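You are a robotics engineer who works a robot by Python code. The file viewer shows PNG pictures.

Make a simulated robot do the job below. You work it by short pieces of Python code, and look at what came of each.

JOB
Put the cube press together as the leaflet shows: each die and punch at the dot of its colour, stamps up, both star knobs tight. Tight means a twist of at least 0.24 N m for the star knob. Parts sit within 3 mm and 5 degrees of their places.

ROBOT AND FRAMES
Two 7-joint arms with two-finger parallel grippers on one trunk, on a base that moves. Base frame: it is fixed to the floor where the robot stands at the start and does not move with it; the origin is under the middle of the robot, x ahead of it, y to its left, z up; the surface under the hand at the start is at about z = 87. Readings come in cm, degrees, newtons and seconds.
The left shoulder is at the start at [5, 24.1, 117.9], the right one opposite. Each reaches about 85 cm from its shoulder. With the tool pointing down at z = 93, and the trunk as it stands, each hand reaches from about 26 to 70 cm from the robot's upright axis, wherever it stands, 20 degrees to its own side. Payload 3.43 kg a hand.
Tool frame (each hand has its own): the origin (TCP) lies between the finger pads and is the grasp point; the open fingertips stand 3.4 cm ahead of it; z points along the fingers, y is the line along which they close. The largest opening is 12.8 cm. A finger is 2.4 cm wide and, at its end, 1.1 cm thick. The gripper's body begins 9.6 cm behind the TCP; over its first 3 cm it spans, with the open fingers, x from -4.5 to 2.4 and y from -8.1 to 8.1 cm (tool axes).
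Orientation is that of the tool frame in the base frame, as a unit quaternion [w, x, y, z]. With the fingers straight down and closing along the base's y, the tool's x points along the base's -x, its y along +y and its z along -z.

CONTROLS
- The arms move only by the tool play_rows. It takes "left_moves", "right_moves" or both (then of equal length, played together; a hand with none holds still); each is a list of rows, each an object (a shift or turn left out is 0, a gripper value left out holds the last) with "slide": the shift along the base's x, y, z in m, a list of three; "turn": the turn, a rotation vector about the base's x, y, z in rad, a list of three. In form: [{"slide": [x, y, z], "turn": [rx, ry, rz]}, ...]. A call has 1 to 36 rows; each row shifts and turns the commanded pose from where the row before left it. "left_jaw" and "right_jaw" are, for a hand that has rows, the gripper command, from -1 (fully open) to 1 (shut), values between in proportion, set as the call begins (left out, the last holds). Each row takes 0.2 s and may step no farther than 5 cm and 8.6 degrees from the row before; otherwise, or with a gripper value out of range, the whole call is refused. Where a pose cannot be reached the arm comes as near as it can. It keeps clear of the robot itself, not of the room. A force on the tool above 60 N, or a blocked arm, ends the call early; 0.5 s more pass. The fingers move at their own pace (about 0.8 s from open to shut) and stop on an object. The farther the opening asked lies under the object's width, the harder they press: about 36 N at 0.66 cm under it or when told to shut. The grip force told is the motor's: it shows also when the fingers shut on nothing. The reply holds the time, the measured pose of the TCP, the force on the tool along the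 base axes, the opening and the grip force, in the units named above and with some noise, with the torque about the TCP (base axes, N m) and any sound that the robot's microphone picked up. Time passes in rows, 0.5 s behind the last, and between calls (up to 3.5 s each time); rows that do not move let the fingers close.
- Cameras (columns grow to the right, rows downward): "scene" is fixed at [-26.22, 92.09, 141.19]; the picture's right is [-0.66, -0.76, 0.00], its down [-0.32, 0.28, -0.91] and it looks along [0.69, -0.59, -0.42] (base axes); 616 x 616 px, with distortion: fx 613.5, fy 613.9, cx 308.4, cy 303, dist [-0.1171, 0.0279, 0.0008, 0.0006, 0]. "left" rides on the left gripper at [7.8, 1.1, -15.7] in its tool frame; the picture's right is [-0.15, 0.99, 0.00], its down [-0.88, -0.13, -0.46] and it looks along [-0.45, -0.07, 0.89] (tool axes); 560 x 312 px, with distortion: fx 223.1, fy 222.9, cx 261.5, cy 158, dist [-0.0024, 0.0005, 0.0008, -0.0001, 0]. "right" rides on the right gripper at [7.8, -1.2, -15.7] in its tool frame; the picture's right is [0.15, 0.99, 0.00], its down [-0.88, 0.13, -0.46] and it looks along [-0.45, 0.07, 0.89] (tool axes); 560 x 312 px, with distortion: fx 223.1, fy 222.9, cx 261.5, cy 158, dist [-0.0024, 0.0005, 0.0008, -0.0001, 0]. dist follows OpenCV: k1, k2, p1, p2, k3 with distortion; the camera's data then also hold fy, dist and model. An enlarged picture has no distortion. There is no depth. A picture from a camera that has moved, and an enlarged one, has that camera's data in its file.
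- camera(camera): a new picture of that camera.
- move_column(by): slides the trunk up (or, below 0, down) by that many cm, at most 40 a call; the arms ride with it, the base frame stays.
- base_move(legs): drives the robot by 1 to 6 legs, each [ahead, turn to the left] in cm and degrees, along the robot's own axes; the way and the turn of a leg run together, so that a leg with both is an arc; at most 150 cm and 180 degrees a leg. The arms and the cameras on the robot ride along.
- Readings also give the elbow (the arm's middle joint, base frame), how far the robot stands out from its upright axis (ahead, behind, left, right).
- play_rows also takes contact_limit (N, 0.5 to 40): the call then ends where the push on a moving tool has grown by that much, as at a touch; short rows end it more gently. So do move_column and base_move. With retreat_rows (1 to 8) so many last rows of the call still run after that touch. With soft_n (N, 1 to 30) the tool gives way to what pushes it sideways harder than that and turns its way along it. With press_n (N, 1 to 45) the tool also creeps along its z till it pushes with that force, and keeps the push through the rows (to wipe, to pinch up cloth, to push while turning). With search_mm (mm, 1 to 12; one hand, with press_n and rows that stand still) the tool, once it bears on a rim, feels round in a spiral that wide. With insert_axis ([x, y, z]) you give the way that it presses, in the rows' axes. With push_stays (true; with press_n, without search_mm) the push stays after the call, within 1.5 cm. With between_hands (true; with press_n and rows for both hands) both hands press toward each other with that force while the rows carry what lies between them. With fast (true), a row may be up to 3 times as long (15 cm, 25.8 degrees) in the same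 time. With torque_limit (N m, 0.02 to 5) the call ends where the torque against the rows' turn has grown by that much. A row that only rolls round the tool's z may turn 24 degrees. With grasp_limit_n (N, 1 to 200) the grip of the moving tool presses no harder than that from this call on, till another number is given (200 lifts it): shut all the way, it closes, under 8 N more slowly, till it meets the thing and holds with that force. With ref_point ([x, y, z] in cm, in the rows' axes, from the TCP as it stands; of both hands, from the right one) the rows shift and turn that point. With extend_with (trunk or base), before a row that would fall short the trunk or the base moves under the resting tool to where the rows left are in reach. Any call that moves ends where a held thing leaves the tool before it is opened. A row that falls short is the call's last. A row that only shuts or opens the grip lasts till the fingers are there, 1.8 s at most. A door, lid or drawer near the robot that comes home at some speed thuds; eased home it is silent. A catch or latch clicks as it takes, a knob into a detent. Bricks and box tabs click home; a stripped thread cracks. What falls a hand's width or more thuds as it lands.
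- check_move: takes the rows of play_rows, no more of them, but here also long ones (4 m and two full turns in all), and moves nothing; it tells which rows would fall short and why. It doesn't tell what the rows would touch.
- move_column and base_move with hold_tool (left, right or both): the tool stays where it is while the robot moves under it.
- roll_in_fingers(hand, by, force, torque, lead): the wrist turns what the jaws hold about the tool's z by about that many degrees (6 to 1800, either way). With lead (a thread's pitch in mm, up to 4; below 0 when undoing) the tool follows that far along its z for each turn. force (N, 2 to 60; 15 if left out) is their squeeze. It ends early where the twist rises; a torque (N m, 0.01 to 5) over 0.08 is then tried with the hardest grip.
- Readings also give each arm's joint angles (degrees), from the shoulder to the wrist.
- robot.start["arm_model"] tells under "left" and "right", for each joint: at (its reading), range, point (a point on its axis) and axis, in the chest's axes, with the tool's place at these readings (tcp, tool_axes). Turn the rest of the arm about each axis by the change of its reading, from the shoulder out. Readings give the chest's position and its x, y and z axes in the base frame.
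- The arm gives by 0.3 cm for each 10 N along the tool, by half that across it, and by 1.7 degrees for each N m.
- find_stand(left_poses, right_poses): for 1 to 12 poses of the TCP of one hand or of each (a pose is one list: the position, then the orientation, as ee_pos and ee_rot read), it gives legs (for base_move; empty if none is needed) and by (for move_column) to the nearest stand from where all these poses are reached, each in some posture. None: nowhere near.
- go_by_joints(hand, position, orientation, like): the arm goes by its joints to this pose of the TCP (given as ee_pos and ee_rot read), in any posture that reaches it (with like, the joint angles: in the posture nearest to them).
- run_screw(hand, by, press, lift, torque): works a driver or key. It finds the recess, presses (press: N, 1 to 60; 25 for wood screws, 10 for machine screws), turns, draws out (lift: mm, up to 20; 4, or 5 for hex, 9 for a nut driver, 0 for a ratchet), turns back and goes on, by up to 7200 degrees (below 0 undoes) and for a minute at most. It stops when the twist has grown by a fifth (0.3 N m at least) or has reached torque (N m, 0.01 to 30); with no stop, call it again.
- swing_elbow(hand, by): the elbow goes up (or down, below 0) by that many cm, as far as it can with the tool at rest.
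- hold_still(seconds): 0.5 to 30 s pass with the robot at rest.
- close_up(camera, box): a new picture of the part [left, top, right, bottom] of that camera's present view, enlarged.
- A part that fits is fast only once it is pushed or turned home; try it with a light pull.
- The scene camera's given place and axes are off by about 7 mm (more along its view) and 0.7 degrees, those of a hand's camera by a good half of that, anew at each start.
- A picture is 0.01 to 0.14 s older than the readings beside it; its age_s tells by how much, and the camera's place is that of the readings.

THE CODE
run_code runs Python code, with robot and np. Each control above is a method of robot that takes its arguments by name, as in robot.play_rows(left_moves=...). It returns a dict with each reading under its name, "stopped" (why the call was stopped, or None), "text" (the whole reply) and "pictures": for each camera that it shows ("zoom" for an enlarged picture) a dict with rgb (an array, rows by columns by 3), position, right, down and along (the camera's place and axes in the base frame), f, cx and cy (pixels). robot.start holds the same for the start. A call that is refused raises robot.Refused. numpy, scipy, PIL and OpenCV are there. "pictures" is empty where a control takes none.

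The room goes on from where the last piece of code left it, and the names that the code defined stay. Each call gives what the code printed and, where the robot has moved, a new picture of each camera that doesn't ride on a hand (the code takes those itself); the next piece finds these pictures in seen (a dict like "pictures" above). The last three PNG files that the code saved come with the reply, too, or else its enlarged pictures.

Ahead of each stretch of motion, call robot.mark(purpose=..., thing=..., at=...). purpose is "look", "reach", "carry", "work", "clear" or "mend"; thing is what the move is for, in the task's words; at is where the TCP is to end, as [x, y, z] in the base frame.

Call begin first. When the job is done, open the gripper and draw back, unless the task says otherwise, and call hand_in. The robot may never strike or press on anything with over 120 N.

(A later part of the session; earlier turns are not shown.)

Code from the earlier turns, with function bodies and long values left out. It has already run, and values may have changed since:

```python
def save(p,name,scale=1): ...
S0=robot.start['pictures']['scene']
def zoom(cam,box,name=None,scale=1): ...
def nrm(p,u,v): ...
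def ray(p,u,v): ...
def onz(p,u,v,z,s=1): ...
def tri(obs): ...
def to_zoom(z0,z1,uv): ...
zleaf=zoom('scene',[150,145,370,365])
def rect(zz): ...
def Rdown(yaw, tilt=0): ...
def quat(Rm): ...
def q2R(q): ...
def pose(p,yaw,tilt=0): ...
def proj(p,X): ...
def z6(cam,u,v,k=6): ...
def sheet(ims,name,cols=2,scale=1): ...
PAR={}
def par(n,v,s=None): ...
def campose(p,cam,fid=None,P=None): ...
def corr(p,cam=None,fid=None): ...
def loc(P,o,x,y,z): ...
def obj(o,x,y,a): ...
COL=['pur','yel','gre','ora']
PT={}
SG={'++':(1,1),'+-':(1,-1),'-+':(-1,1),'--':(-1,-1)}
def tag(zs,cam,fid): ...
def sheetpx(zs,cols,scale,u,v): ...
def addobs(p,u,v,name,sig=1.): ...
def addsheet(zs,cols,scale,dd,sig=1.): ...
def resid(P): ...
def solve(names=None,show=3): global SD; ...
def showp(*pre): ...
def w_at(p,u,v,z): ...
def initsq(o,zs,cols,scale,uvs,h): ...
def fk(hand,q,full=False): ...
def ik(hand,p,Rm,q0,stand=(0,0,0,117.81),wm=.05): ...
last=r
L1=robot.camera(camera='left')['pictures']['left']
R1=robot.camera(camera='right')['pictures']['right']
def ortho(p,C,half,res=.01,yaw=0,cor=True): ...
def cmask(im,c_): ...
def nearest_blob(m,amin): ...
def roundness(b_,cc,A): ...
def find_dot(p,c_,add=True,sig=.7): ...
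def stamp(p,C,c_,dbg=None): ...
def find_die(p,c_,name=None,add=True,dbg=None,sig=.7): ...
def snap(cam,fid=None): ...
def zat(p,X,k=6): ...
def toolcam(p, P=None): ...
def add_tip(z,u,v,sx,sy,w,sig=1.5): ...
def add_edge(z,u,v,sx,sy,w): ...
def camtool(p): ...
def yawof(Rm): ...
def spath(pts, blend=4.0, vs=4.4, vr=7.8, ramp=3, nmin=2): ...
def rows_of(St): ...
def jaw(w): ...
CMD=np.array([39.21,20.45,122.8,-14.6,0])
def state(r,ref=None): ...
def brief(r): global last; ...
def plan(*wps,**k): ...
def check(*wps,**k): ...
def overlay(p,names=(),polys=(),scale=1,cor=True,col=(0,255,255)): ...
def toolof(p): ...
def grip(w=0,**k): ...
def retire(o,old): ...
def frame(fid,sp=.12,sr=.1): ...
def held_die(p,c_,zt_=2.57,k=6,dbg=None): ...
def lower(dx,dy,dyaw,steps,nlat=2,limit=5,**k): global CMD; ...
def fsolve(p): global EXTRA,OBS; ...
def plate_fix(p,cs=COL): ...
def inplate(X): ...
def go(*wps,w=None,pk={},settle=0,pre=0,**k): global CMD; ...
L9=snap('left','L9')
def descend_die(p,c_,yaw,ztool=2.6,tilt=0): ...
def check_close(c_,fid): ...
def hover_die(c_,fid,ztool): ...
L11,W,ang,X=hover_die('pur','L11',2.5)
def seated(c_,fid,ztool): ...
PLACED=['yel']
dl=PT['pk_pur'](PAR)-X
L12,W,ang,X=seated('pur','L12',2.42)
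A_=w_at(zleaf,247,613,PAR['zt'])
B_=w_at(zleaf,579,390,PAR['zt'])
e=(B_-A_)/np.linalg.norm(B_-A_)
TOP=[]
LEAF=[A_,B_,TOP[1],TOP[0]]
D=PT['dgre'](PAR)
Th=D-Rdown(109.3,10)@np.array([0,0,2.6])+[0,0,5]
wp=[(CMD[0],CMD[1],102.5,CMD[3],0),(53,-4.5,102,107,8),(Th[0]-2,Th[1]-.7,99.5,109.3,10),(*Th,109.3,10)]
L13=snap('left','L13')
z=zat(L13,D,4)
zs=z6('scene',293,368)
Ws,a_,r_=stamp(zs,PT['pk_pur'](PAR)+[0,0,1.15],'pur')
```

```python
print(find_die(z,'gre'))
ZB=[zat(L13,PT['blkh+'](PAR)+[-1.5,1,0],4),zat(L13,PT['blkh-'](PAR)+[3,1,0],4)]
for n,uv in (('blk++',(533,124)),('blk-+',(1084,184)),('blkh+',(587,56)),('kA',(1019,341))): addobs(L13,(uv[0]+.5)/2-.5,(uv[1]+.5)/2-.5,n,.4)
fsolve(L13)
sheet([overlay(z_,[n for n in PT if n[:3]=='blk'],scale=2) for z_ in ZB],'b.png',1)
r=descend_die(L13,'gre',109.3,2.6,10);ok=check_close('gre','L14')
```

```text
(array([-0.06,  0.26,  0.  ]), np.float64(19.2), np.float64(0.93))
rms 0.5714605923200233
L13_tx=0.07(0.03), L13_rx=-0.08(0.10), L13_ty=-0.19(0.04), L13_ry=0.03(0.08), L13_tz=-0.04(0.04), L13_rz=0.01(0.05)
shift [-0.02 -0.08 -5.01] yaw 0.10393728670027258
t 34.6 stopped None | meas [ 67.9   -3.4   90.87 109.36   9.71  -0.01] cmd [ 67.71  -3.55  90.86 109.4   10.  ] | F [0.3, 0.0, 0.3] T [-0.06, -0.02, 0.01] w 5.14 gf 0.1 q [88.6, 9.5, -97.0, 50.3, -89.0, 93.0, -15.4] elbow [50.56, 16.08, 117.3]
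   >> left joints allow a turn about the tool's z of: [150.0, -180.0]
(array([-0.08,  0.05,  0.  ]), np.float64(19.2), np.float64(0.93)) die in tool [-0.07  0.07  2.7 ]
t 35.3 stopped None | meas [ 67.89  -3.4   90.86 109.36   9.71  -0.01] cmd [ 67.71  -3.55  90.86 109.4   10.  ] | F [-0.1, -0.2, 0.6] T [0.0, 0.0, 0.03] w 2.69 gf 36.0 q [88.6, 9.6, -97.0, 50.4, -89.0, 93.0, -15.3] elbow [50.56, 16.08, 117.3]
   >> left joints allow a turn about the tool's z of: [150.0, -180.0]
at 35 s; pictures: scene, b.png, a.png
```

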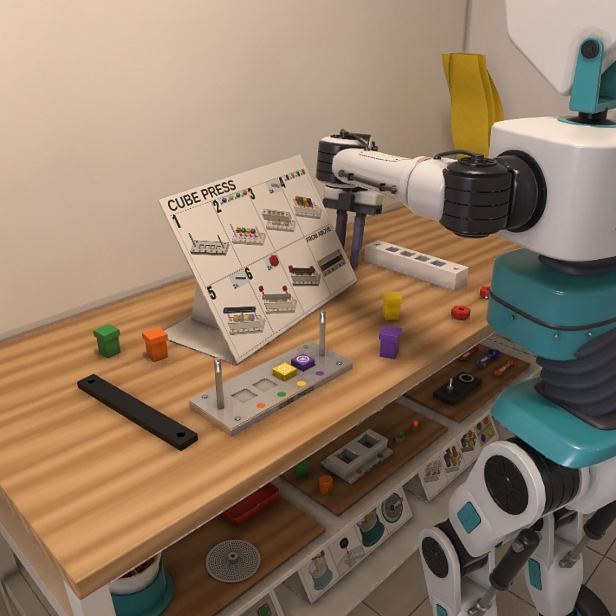

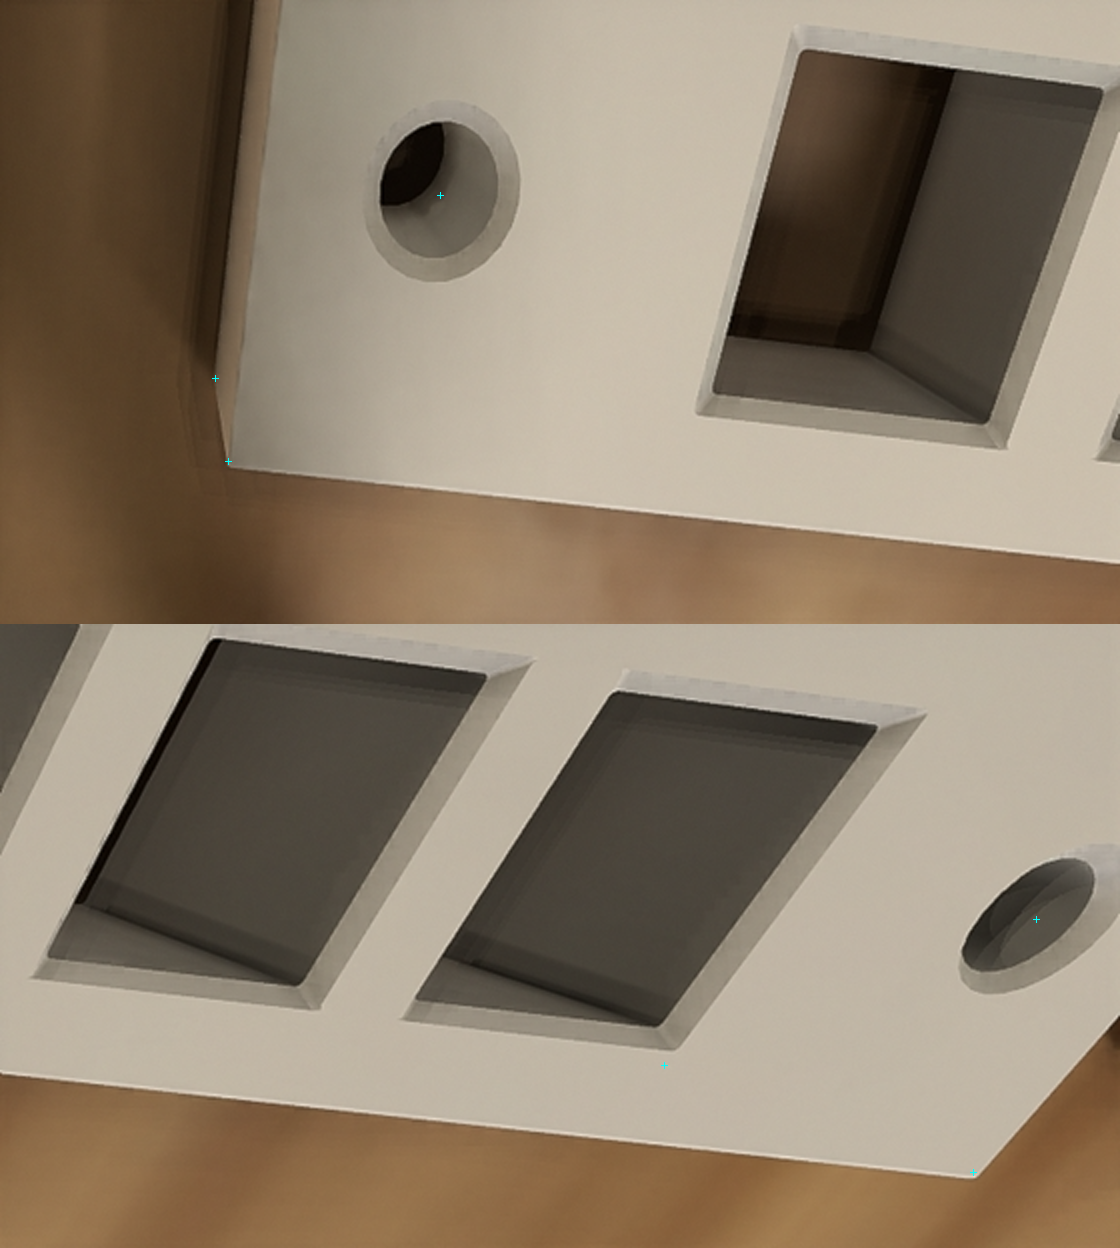

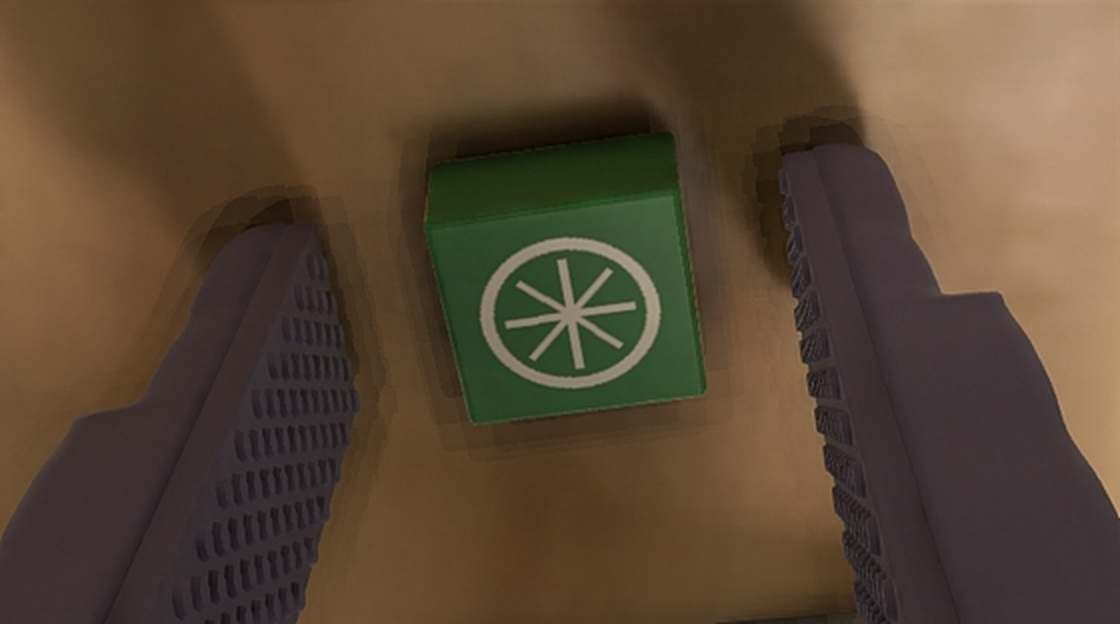

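```python
addsheet(ZB,1,2,[('blkh+',(442,191)),('blk++',(228,467)),('blk-+',(977,1179))],1.5)
def hover_die(c_,fid,ztool):
    p=snap('left',fid);plate_fix(p)
    for c2 in PLACED:
        u,v=proj(corr(p),PT['s'+c2](PAR))[0]
        if 15<v<195:
            zz=zat(p,PT['s'+c2](PAR));o_=find_die(zz,c2,'s'+c2,add=False);print('seated',c2,o_)
            if np.linalg.norm(o_[0])<.3: find_die(zz,c2,'s'+c2)
    fsolve(p)
    tp,Rt=toolof(p);dbg=[]
    W,ang,r0,rel,zh=held_die(p,c_,ztool,dbg=dbg)
    zs=zat(S0,W);Ws,a_,r_=stamp(zs,W,c_,dbg)
    X,res=tri([(corr(zh),*proj(corr(zh),W)[0],1),(corr(zs),*proj(corr(zs),Ws)[0],1)])
    print('hand',W,round(ang,1),r0,rel,'| scene',Ws,round(a_,1),r_,'| tri',X,res,Rt.T@(X-tp),'| pocket',PT['pk_'+c_](PAR),'tool',tp)
    z=zat(p,PT['pk_'+c_](PAR),3)
    sheet([overlay(z,[n for n in PT if n[:3] in('pk_','dot')],scale=2)],'a.png',1);sheet(dbg,'c.png',2);save(zs,'b.png',1.2)
    return p,W,ang,X
PK=PT['pk_gre'](PAR);T=PK+[0,0,1.15]-Rdown(93.8,10)@np.array([-.07,0,2.68]);print(T)
robot.mark(purpose='carry',thing='green die',at=T.tolist())
wp=[(CMD[0],CMD[1]-.3,98,109.3,10),(52,-4.5,103,105,10),(T[0],T[1]-1,103,93.8,10),(T[0],T[1],T[2]+1.9,93.8,10)]
check(*wp,blend=[4,10,5])
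r=go(*wp,pk=dict(blend=[4,10,5]),settle=1)
L15,W,ang,X=hover_die('gre','L15',2.68)
```

```text
[39.01 42.54 92.16]
20 rows: every row is in reach
t 39.7 stopped None | meas [38.91 42.45 94.02 93.76  9.99  0.24] cmd [39.01 42.54 94.06 93.8  10.  ] | F [-0.8, 0.3, 0.0] T [0.0, 0.03, -0.02] w 2.69 gf 36.2 q [84.1, 122.7, -89.3, 136.8, -99.3, 90.4, -57.2] elbow [12.06, 50.98, 119.95]
   >> left joints allow a turn about the tool's z of: [110.0, -230.0]
dot pur [-0.09  0.05  0.  ] 0.669
dot yel [-0.1   0.06  0.  ] 0.695
dot gre [-0.1   0.07  0.  ] 0.692
rms 0.24645186314687323
L15_tx=0.08(0.03), L15_rx=-0.02(0.09), L15_ty=-0.04(0.03), L15_ry=-0.02(0.10), L15_tz=-0.03(0.04), L15_rz=-0.03(0.07)
seated yel (array([ 0.01, -0.05,  0.  ]), np.float64(4.5), np.float64(0.93))
seated pur (array([0.03, 0.01, 0.  ]), np.float64(4.2), np.float64(0.93))
rms 1.789242526874168
   left L15 syel [0.59 4.85]
L15_tx=0.05(0.04), L15_rx=0.01(0.09), L15_ty=-0.05(0.03), L15_ry=-0.08(0.11), L15_tz=-0.04(0.03), L15_rz=-0.06(0.07)
hand [38.88 42.95 91.3 ] 3.7 0.93 [-0.08 -0.03  2.69] | scene [39.06 42.79 91.3 ] 4.1 0.91 | tri [38.89 42.9  91.41] [0.02 0.02] [-0.04 -0.03  2.58] | pocket [38.97 43.07 88.38] tool [38.9  42.41 93.94]
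at 40 s; pictures: scene, a.png, c.png, b.png
```

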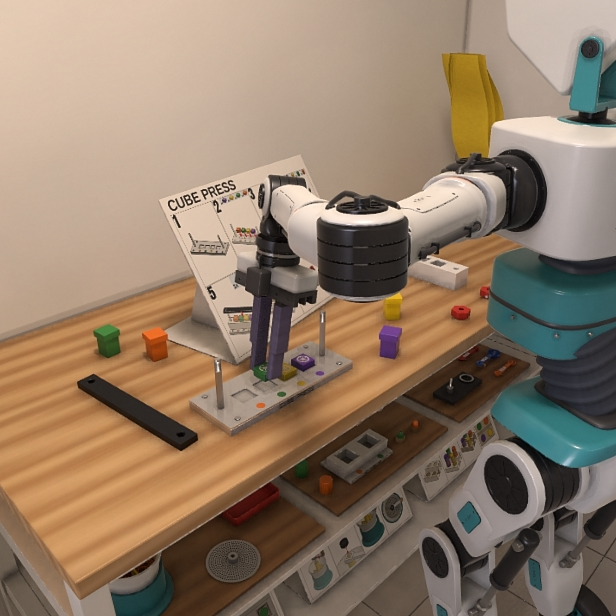

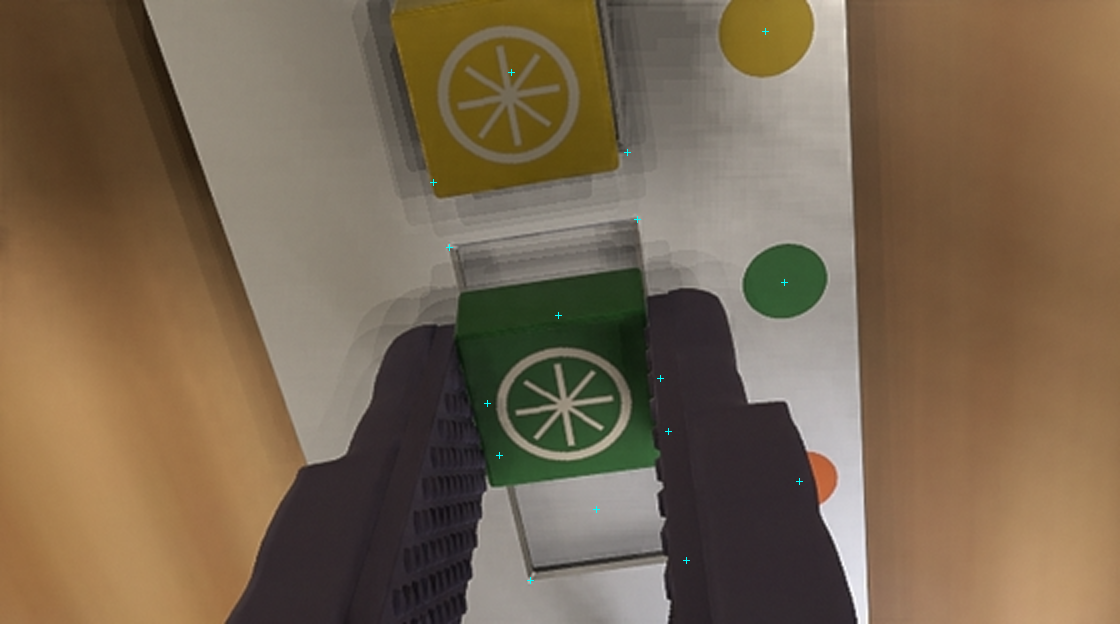

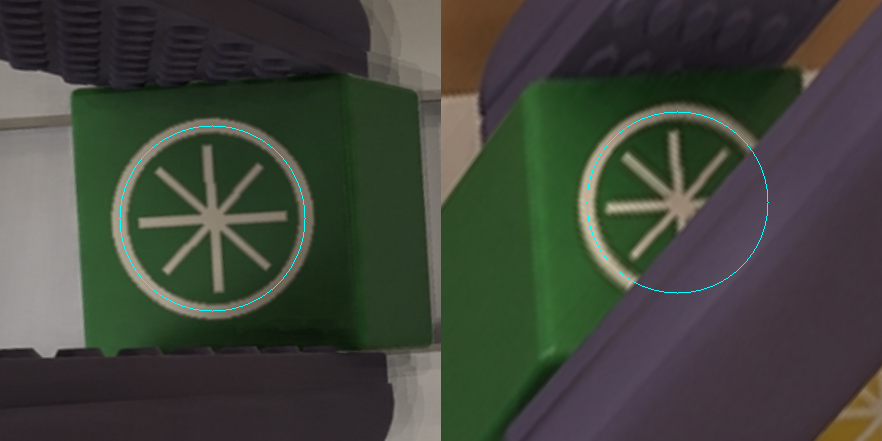

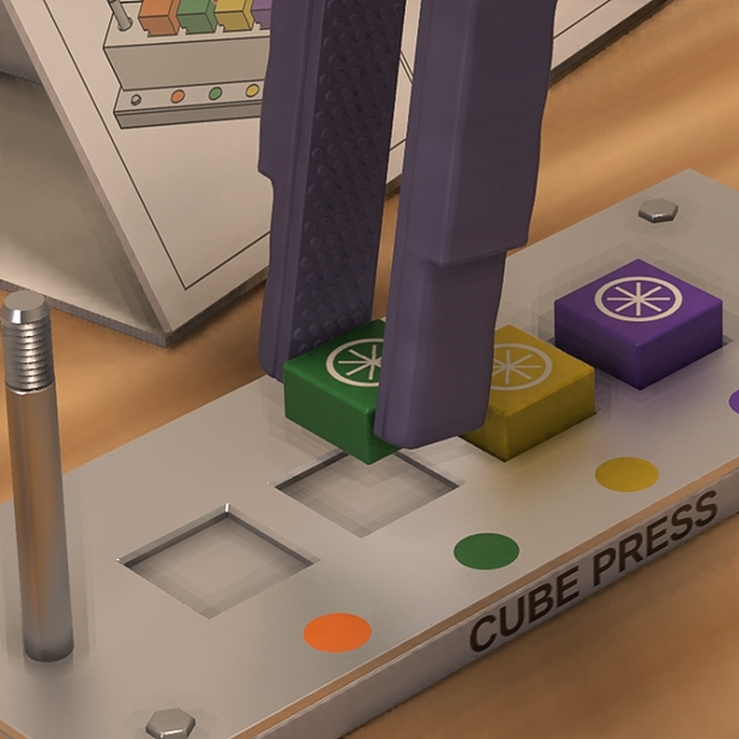

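```python
zsE=z6('scene',293,368);tag([zsE],'scene',None)
for c_ in ('yel','pur'): addobs(zsE,*proj(corr(zsE),stamp(zsE,PT['s'+c_](PAR),c_)[0])[0],'s'+c_,1.) if c_=='pur' else None
solve(show=3.5);showp('seat','syel','spur','L15','left','pl','zt')
W,ang,r0,rel,zh=held_die(L15,'gre',2.62);dl=PT['pk_gre'](PAR)-W;print(dl,ang)
assert np.linalg.norm(dl[:2])<.3
r=lower(dl[0],dl[1],PAR['pl_a']-ang,[.4,.4,.35,.3,.2,.15,.1,.1,.1,.1],nlat=3,limit=6)
L16,W,ang,X=seated('gre','L16',2.62)
```

```text
rms 0.7171433735159641
   scene None pk_ora++ [-4.12 -3.48]
seat=1.13(0.03)
syel_x=0.00(0.01), syel_y=-0.04(0.02)
spur_x=0.03(0.01), spur_y=0.01(0.01)
L15_tx=0.05(0.05), L15_rx=-0.00(0.09), L15_ty=-0.00(0.06), L15_ry=-0.02(0.10), L15_tz=-0.01(0.05), L15_rz=-0.02(0.07)
left_tx=0.59(0.03), left_rx=0.01(0.07), left_ty=-0.20(0.04), left_ry=-0.23(0.06), left_tz=0.03(0.11), left_rz=-0.00(0.06)
pl_x=39.09(0.04), pl_y=40.98(0.05), pl_a=3.92(0.07), pl_h=1.43(0.02), pl_l=12.96(0.02), pl_w=4.96(0.01)
zt=87.04(0.12)
[ 0.09  0.12 -2.91] 3.7062834845346035
t 42.1 stopped stopped in row 10 (left hand): the force on the tool changed by as much as was asked; the commanded pose now lies on the row's line, as far along as the tool got | meas [38.96 42.63 92.04 93.76  9.91  0.16] cmd [39.1  42.66 91.86 94.02 10.  ] | F [-0.1, -0.1, 0.4] T [0.0, -0.04, 0.0] w 2.69 gf 36.1 q [82.6, 122.1, -92.9, 136.0, -102.2, 86.4, -56.7] elbow [12.89, 50.85, 120.21]
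   >> left joints allow a turn about the tool's z of: [110.0, -230.0] | stopped in row 10 (left hand): the force on the tool changed by as much as was asked; the commanded pose now lies on the row's line, as far along as the tool got
dot pur [-0.09  0.07  0.  ] 0.674
dot yel [-0.1   0.09  0.  ] 0.698
dot gre [-0.1   0.12  0.  ] 0.692
rms 0.23473171992752925
L16_tx=0.07(0.03), L16_rx=-0.03(0.10), L16_ty=-0.05(0.03), L16_ry=-0.02(0.10), L16_tz=-0.09(0.04), L16_rz=-0.04(0.07)
rms 0.463279190203838
L16_tx=0.06(0.03), L16_rx=-0.03(0.09), L16_ty=-0.05(0.03), L16_ry=-0.05(0.10), L16_tz=-0.09(0.03), L16_rz=-0.05(0.06)
hand [0.04 0.1  1.01] 3.7 tri [0.05 0.04 1.12] [0.02 0.02] tool [39.   42.67 92.07]
at 42 s; pictures: scene, a.png, b.png
```

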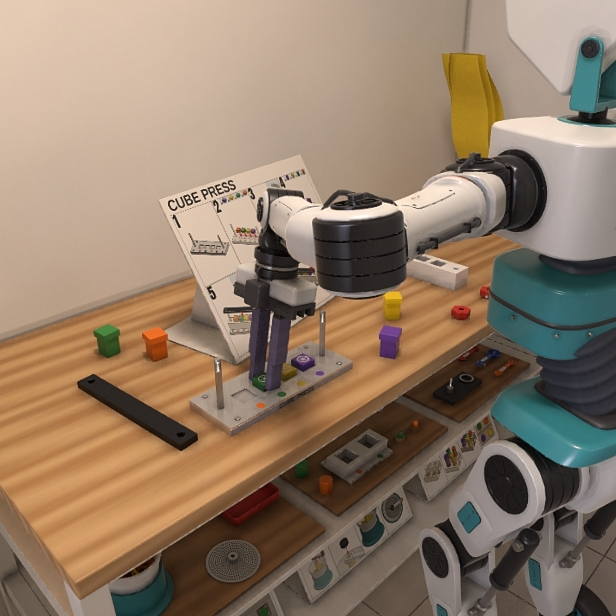

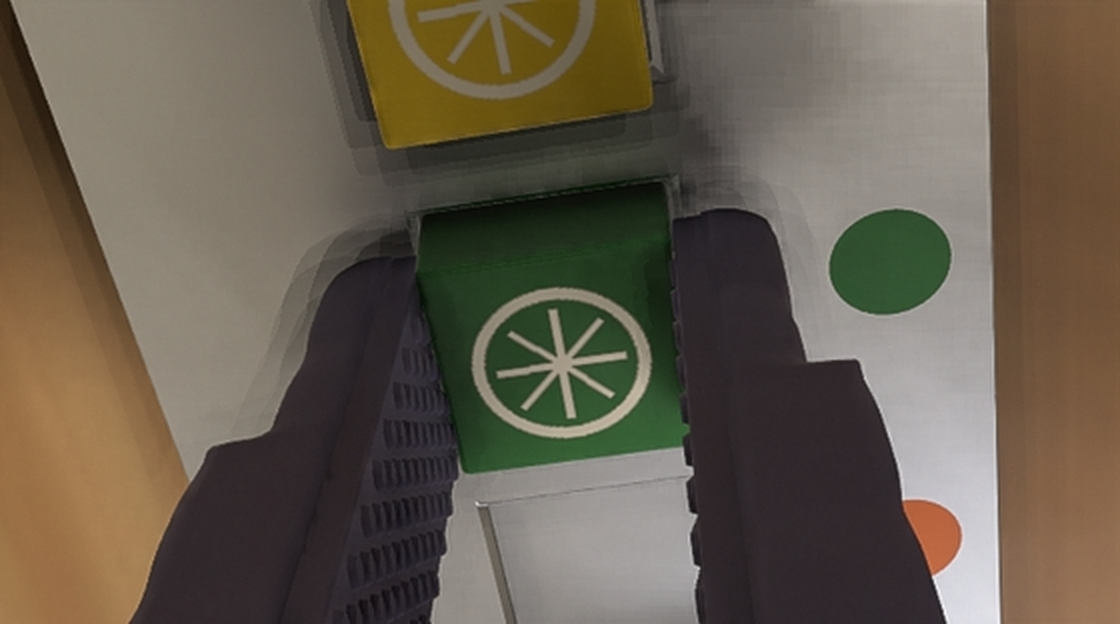

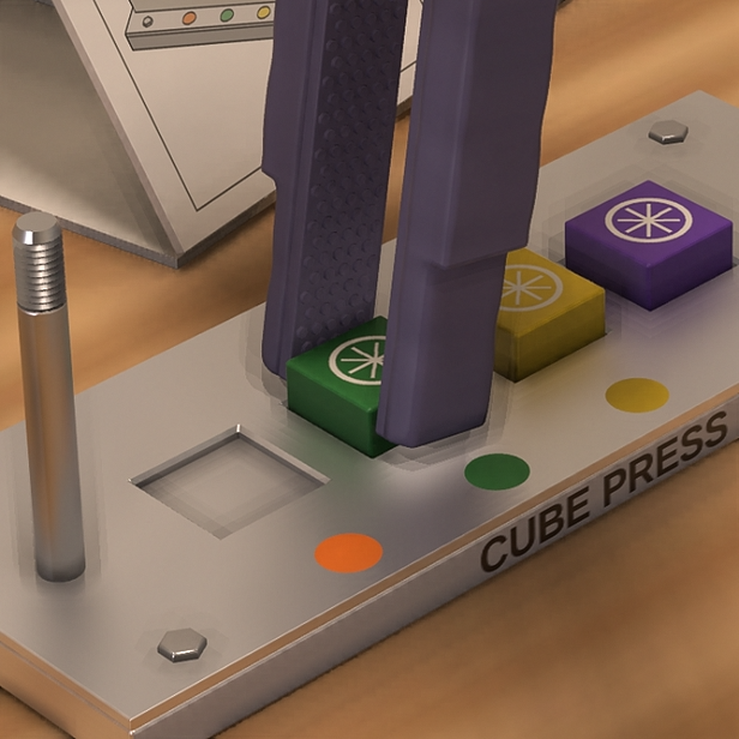

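```python
D=PT['dora'](PAR);print(D)
CMD[:3]=[39.04,42.66,92.06]
wp=[(CMD[0],CMD[1],102.5,CMD[3],8),(42,12,102.5,105,0),(D[0]+.5,D[1]+4,102,116,0),(D[0],D[1],96,117.8,0)]
check(*wp,blend=[4,12,6])
robot.mark(purpose='clear',thing='green die',at=[CMD[0],CMD[1],102.5])
r=grip(5.2);PLACED.append('gre')
robot.mark(purpose='reach',thing='orange die',at=[D[0],D[1],90.9])
r=go(*wp,pk=dict(blend=[4,12,6]),settle=1)
L17=snap('left','L17');save(L17,'L.png',2)
z=zat(L17,D,4);o_=find_die(z,'ora',add=False);print(o_,camtool(L17)[0])
zs=z6('scene',278,375);tag([zs],'scene',None);save(zs,'b.png',1.5)
for c_ in PLACED:
    Ws,a_,r_=stamp(zs,PT['pk_'+c_](PAR)+[0,0,PAR['seat']],c_);print(c_,'in scene',inplate(Ws-PT['pk_'+c_](PAR)),a_)
```

```text
[ 36.66 -21.68  88.41]
20 rows: every row is in reach
t 42.9 stopped None | meas [38.96 42.63 92.04 93.76  9.91  0.16] cmd [39.04 42.66 92.06 94.02 10.  ] | F [-0.2, 0.2, 0.9] T [-0.01, -0.02, 0.01] w 5.16 gf 0.1 q [82.6, 122.1, -92.9, 136.0, -102.2, 86.4, -56.7] elbow [12.89, 50.85, 120.21]
   >> left joints allow a turn about the tool's z of: [110.0, -230.0]
t 47.3 stopped None | meas [ 36.68 -21.85  95.8  117.74   0.18  -0.29] cmd [ 36.66 -21.68  96.   117.8    0.  ] | F [-0.3, -0.2, -0.2] T [0.0, -0.03, 0.0] w 5.16 gf 0.1 q [90.7, -9.9, -88.7, 89.7, -89.2, 91.5, 51.9] elbow [47.36, 5.93, 119.09]
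   >> left joints allow a turn about the tool's z of: [220.0, -120.0]
(array([-0.03,  0.  ,  0.  ]), np.float64(-17.2), np.float64(0.93)) [ 36.67 -21.84  95.79]
yel in scene [ 0.03 -0.03  1.13] 4.4409526309781535
pur in scene [0.06 0.02 1.13] 4.157828651805441
gre in scene [0.05 0.04 1.13] 3.7835256359904865
at 47 s; pictures: scene, L.png, b.png
```

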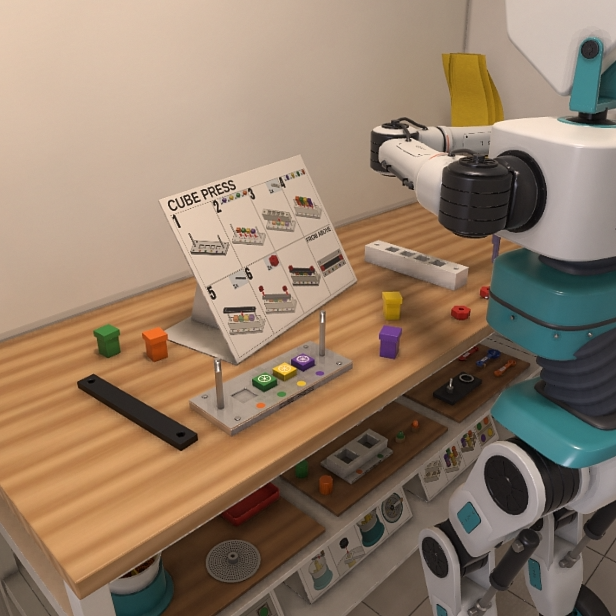

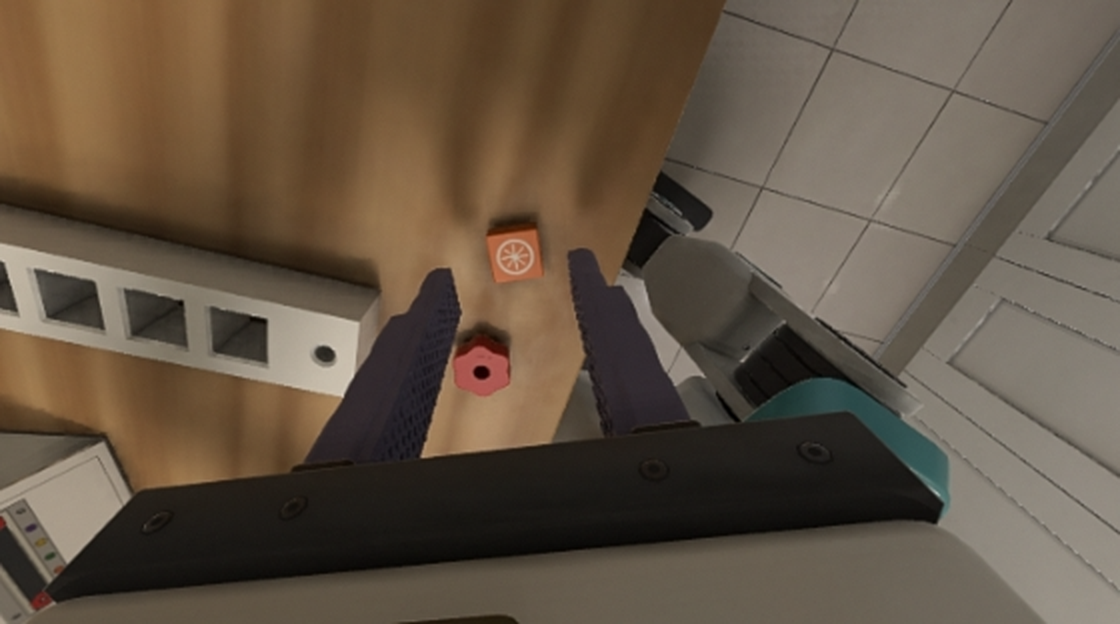

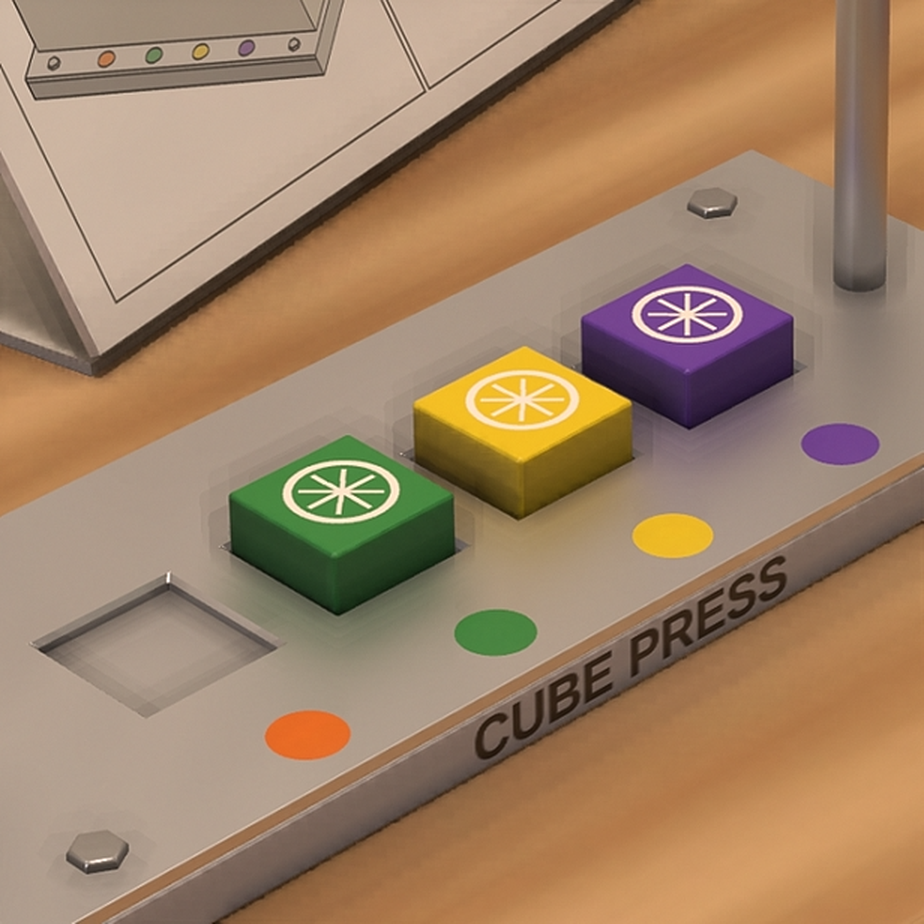

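```python
for c_ in ('yel','gre'): find_die(zs,c_,'s'+c_,sig=1.)
find_die(z,'ora')
for n,uv in (('kB',(481,372)),('blkh-',(324,354)),('blk--',(360,322))): addobs(L17,(uv[0]+.5)/2-.5,(uv[1]+.5)/2-.5,n,.4)
fsolve(L17)
r=descend_die(L17,'ora',117.8,2.55);ok=check_close('ora','L18')
if ok and 2.55<last['left_gripper_width']<2.8:
    PK=PT['pk_ora'](PAR)
    robot.mark(purpose='carry',thing='orange die',at=[PK[0],PK[1],92.1])
    wp=[(CMD[0],CMD[1],102,116),(42,12,103,105),(PK[0]+.03,PK[1]+.02,103,93.9),(PK[0]+.03,PK[1]+.02,94,93.9)]
    r=go(*wp,pk=dict(blend=[7,12,4.5]),settle=1)
    L19,W,ang,X=hover_die('ora','L19',2.5)
```

```text
rms 0.546207273037386
L17_tx=0.03(0.04), L17_rx=0.01(0.09), L17_ty=-0.03(0.05), L17_ry=-0.03(0.09), L17_tz=0.09(0.07), L17_rz=0.05(0.09)
shift [-0.03  0.18 -4.92] yaw 0.06503491658193639
t 48.4 stopped None | meas [ 36.71 -21.45  91.02 117.74   0.06  -0.1 ] cmd [ 36.63 -21.5   91.08 117.87   0.  ] | F [0.3, -0.2, -0.1] T [0.01, 0.05, 0.0] w 5.16 gf 0.1 q [86.5, -9.2, -93.7, 90.6, -93.6, 87.1, 52.3] elbow [47.06, 6.76, 116.19]
   >> left joints allow a turn about the tool's z of: [220.0, -120.0]
(array([-0.02, -0.07,  0.  ]), np.float64(-17.3), np.float64(0.91)) die in tool [0.27 0.15 2.48]
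t 49.2 stopped None | meas [ 36.69 -21.46  91.03 117.74   0.06  -0.1 ] cmd [ 36.63 -21.5   91.08 117.87   0.  ] | F [0.7, 0.4, -0.1] T [-0.03, 0.01, 0.0] w 2.68 gf 35.9 q [86.5, -9.2, -93.7, 90.6, -93.6, 87.1, 52.3] elbow [47.06, 6.76, 116.19]
   >> left joints allow a turn about the tool's z of: [220.0, -120.0]
t 54.0 stopped None | meas [38.84 47.64 94.03 93.89  0.09  0.24] cmd [38.69 47.27 94.   93.9   0.  ] | F [-0.4, 0.0, -0.2] T [-0.02, -0.03, 0.01] w 2.68 gf 35.9 q [82.6, 128.8, -88.9, 122.9, -88.7, 83.8, -77.4] elbow [8.92, 49.66, 120.92]
   >> left joints allow a turn about the tool's z of: [90.0, -250.0]
dot yel [-0.08 -0.07  0.  ] 0.684
dot gre [-0.09 -0.06  0.  ] 0.682
dot ora [-0.09 -0.06  0.  ] 0.685
rms 0.1566159732552795
L19_tx=0.07(0.04), L19_rx=0.01(0.09), L19_ty=0.06(0.04), L19_ry=-0.02(0.10), L19_tz=-0.02(0.04), L19_rz=-0.04(0.07)
seated yel (array([0.  , 0.02, 0.  ]), np.float64(4.6), np.float64(0.93))
seated gre (array([0.02, 0.02, 0.  ]), np.float64(3.9), np.float64(0.93))
rms 0.8542618680531987
L19_tx=0.07(0.04), L19_rx=0.06(0.10), L19_ty=0.03(0.04), L19_ry=-0.02(0.10), L19_tz=-0.03(0.03), L19_rz=-0.08(0.06)
hand [38.75 47.21 91.43] 4.3 0.91 [0.26 0.01 2.5 ] | scene [38.74 47.42 91.43] 7.2 0.85 | tri [38.8  47.31 91.33] [0.06 0.06] [ 0.17 -0.05  2.6 ] | pocket [38.66 47.25 88.48] tool [38.74 47.47 93.93]
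at 54 s; pictures: scene, a.png, c.png, b.png
```

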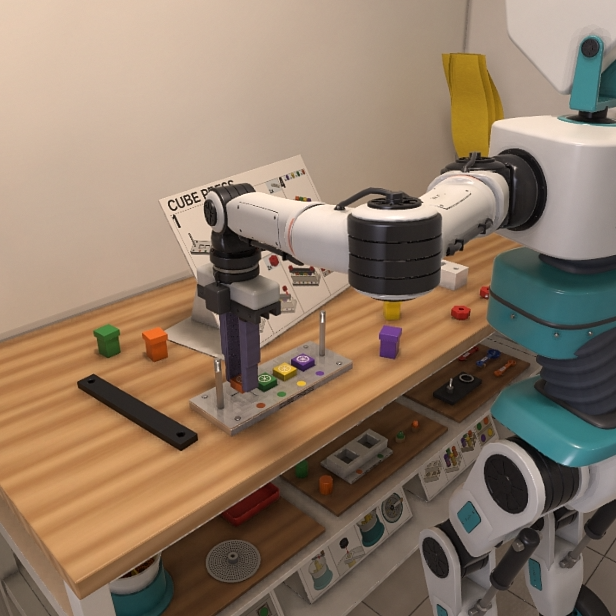

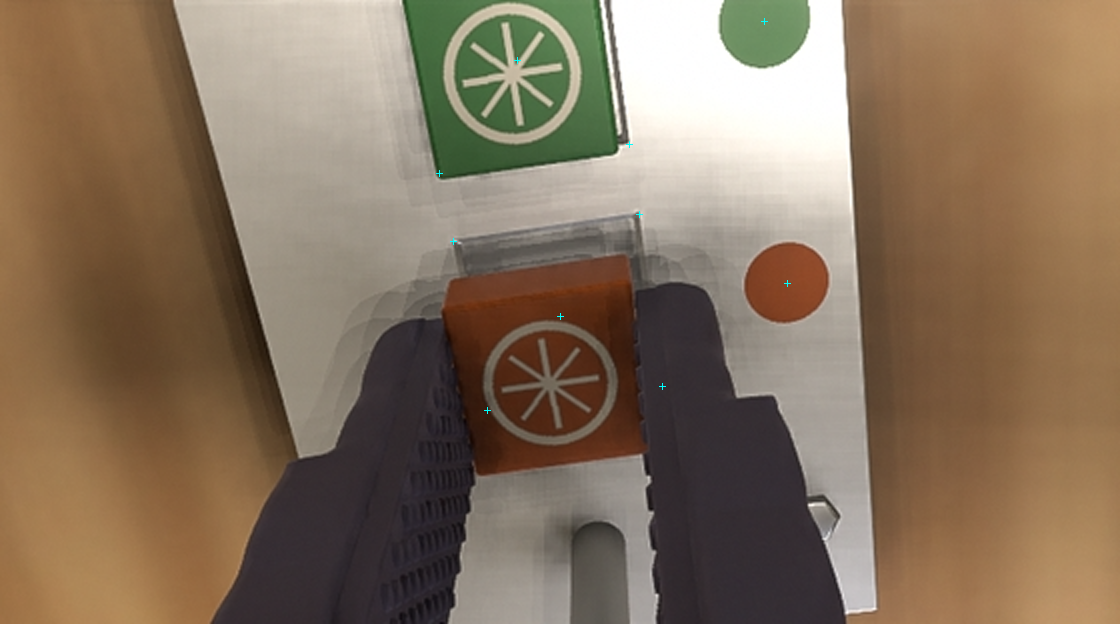

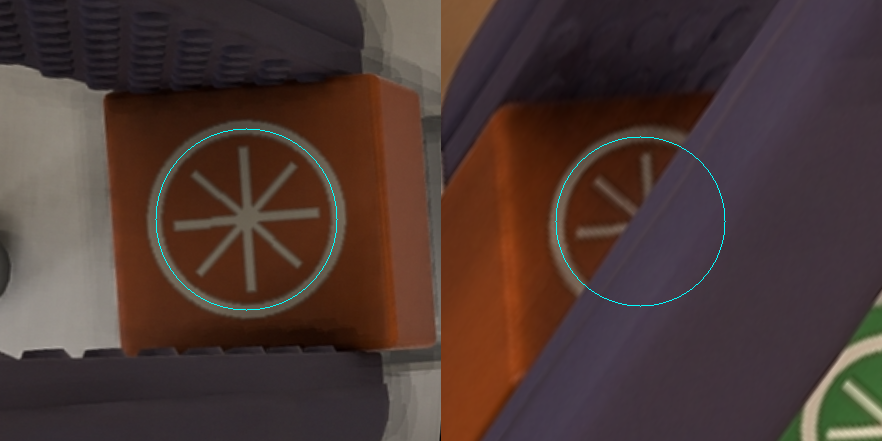

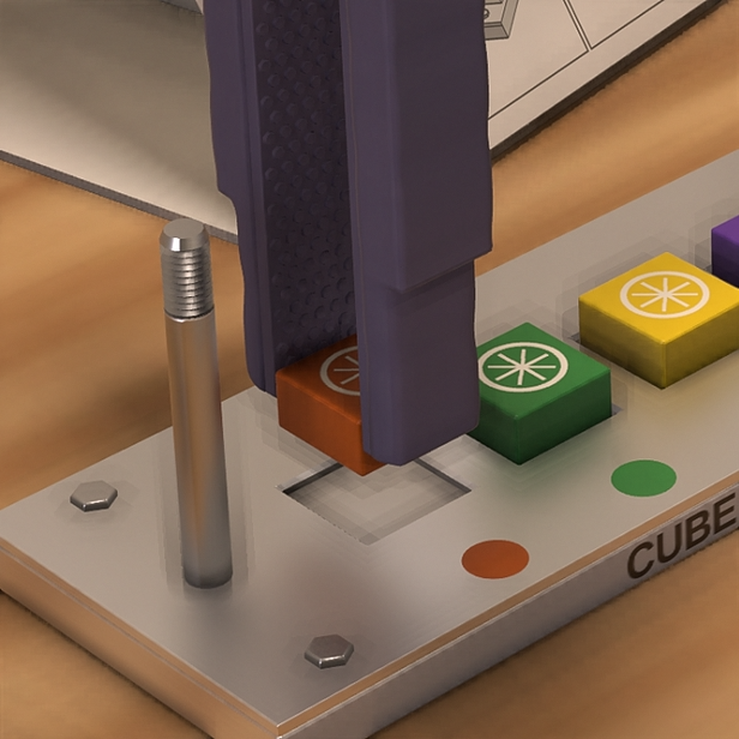

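```python
W,ang,r0,rel,zh=held_die(L19,'ora',2.58);dl=PT['pk_ora'](PAR)-W;print(dl,ang,rel)
r=lower(dl[0]-.02,dl[1]-.02,PAR['pl_a']-ang,[.4,.4,.35,.3,.2,.15,.1,.1,.1,.1],nlat=3,limit=6)
L20,W,ang,X=seated('ora','L20',2.58)
```

```text
[-0.1   0.   -2.87] 4.268210554568738 [ 0.22 -0.01  2.58]
t 56.3 stopped stopped in row 9 (left hand): the force on the tool changed by as much as was asked; the commanded pose now lies on the row's line, as far along as the tool got | meas [38.71 47.4  92.36 93.56  0.01  0.16] cmd [38.57 47.25 91.8  93.56  0.  ] | F [1.5, -0.1, 0.4] T [-0.03, -0.04, 0.02] w 2.68 gf 36.2 q [82.6, 128.6, -91.8, 123.0, -90.4, 81.2, -77.6] elbow [9.09, 50.15, 120.5]
   >> left joints allow a turn about the tool's z of: [90.0, -250.0] | stopped in row 9 (left hand): the force on the tool changed by as much as was asked; the commanded pose now lies on the row's line, as far along as the tool got
dot yel [0.04 0.06 0.  ] 0.681
dot gre [0.04 0.04 0.  ] 0.679
dot ora [0.05 0.02 0.  ] 0.683
rms 0.11982423658954905
L20_tx=-0.03(0.03), L20_rx=-0.01(0.10), L20_ty=-0.05(0.03), L20_ry=0.01(0.10), L20_tz=0.10(0.03), L20_rz=0.02(0.07)
rms 1.0637516081268354
L20_tx=-0.03(0.03), L20_rx=0.04(0.09), L20_ty=-0.08(0.03), L20_ry=0.01(0.10), L20_tz=0.10(0.03), L20_rz=-0.01(0.06)
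hand [ 0.01 -0.08  1.24] 3.8 tri [ 0.06 -0.02  1.22] [0.06 0.06] tool [38.66 47.39 92.29]
at 56 s; pictures: scene, a.png, b.png
```

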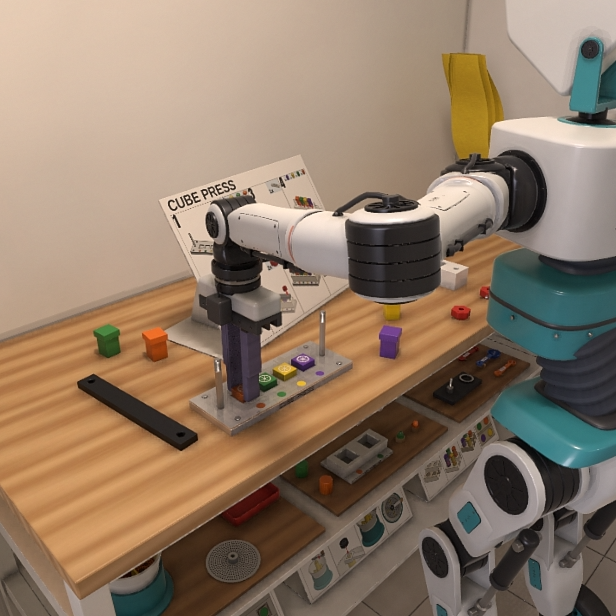

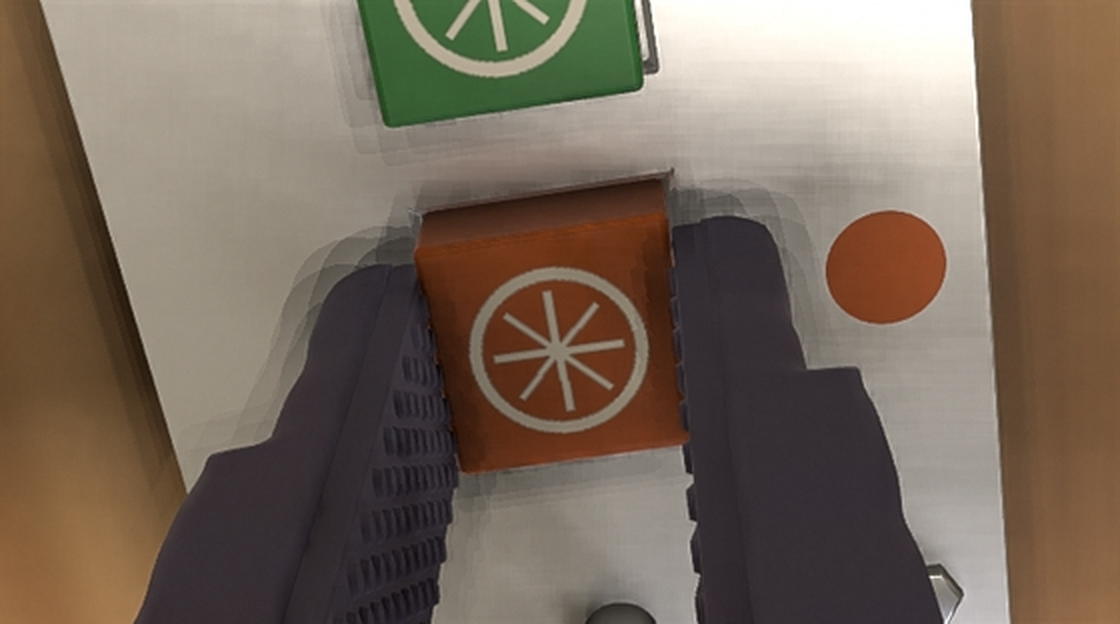

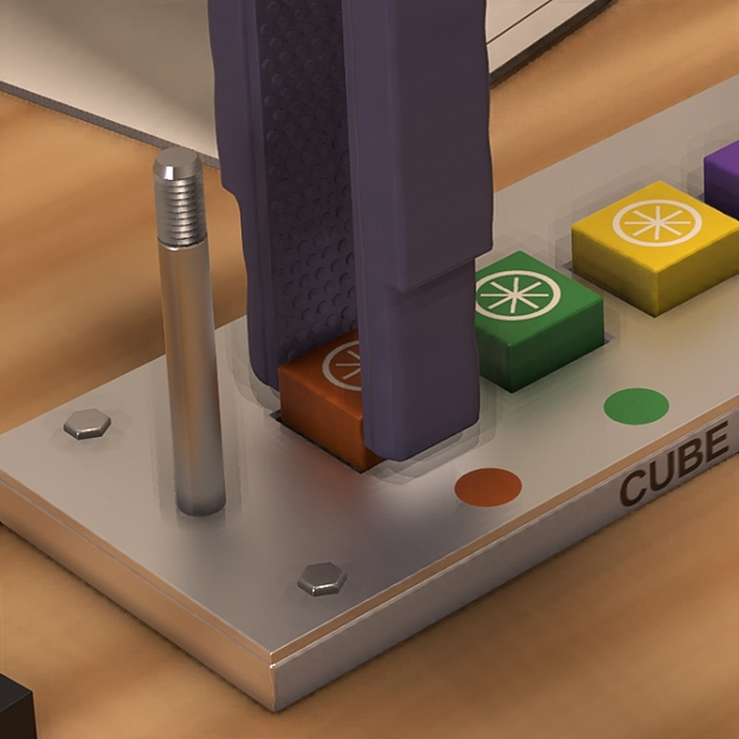

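```python
B=loc(PAR,'blk',0,0,PAR['blk_h']);print(B,PAR['blk_a'])
CMD[:3]=[38.6,47.35,92.3]
wp=[(CMD[0],CMD[1],102.5,CMD[3],0),(47,12,102.5,145,0),(B[0]-1,B[1]+4,102,182,0),(B[0],B[1],97,180+PAR['blk_a'],0)]
check(*wp,blend=[4,12,5])
robot.mark(purpose='clear',thing='orange die',at=[CMD[0],CMD[1],102.5])
r=grip(4.4);PLACED.append('ora')
robot.mark(purpose='reach',thing='block',at=[B[0],B[1],91.2])
r=go(*wp,w=7.6,pk=dict(blend=[4,12,5]),settle=1)
L21=snap('left','L21');save(L21,'L.png',2);print(camtool(L21)[0])
zs=z6('scene',272,378);tag([zs],'scene',None);save(zs,'b.png',1.5)
for c_ in PLACED:
    Ws,a_,r_=stamp(zs,PT['pk_'+c_](PAR)+[0,0,PAR['seat']],c_);print(c_,'in scene',inplate(Ws-PT['pk_'+c_](PAR)),a_)
par('bh_s',1.62,1)
for i in range(4):
    for k,(sx,sy) in SG.items(): PT[f'blkq{i}{k}']=lambda P,i=i,sx=sx,sy=sy: loc(P,'blk',(i-1.5)*P['pitch']+sx*P['bh_s'],sy*P['bh_s'],P['blk_h'])
ZB=[zat(L21,loc(PAR,'blk',x,0,PAR['blk_h']),3.6) for x in (10.6,6,0,-5)]
sheet([overlay(z_,[n for n in PT if n[:3]=='blk'],scale=1.6) for z_ in ZB],'a.png',2)
```

```text
[ 55.64 -12.95  90.96] 4.673337995873708
19 rows: every row is in reach
t 57.0 stopped None | meas [38.64 47.44 92.45 93.56  0.01  0.16] cmd [38.6  47.35 92.3  93.56  0.  ] | F [-0.2, -0.2, -0.1] T [0.02, -0.02, 0.0] w 4.38 gf 0.0 q [82.6, 128.8, -91.8, 123.2, -90.4, 81.2, -77.5] elbow [9.09, 50.15, 120.5]
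   >> left joints allow a turn about the tool's z of: [90.0, -250.0]
t 61.5 stopped None | meas [ 55.41 -12.93  96.97 184.7    0.22  -0.24] cmd [ 55.64 -12.95  97.   184.67   0.  ] | F [-1.2, -0.2, 0.8] T [0.02, -0.01, 0.0] w 7.58 gf 0.1 q [90.0, 10.2, -85.4, 79.9, -90.6, 94.7, 89.0] elbow [50.68, 16.53, 118.48]
   >> left joints allow a turn about the tool's z of: [260.0, -80.0]
[ 55.54 -13.05  96.89]
yel in scene [ 0.02 -0.03  1.13] 4.453454331317347
pur in scene [0.04 0.02 1.13] 4.1655532016393915
gre in scene [0.03 0.04 1.13] 3.7847590639411917
ora in scene [-0.01  0.05  1.13] 4.089155450368393
at 61 s; pictures: scene, L.png, b.png, a.png
```

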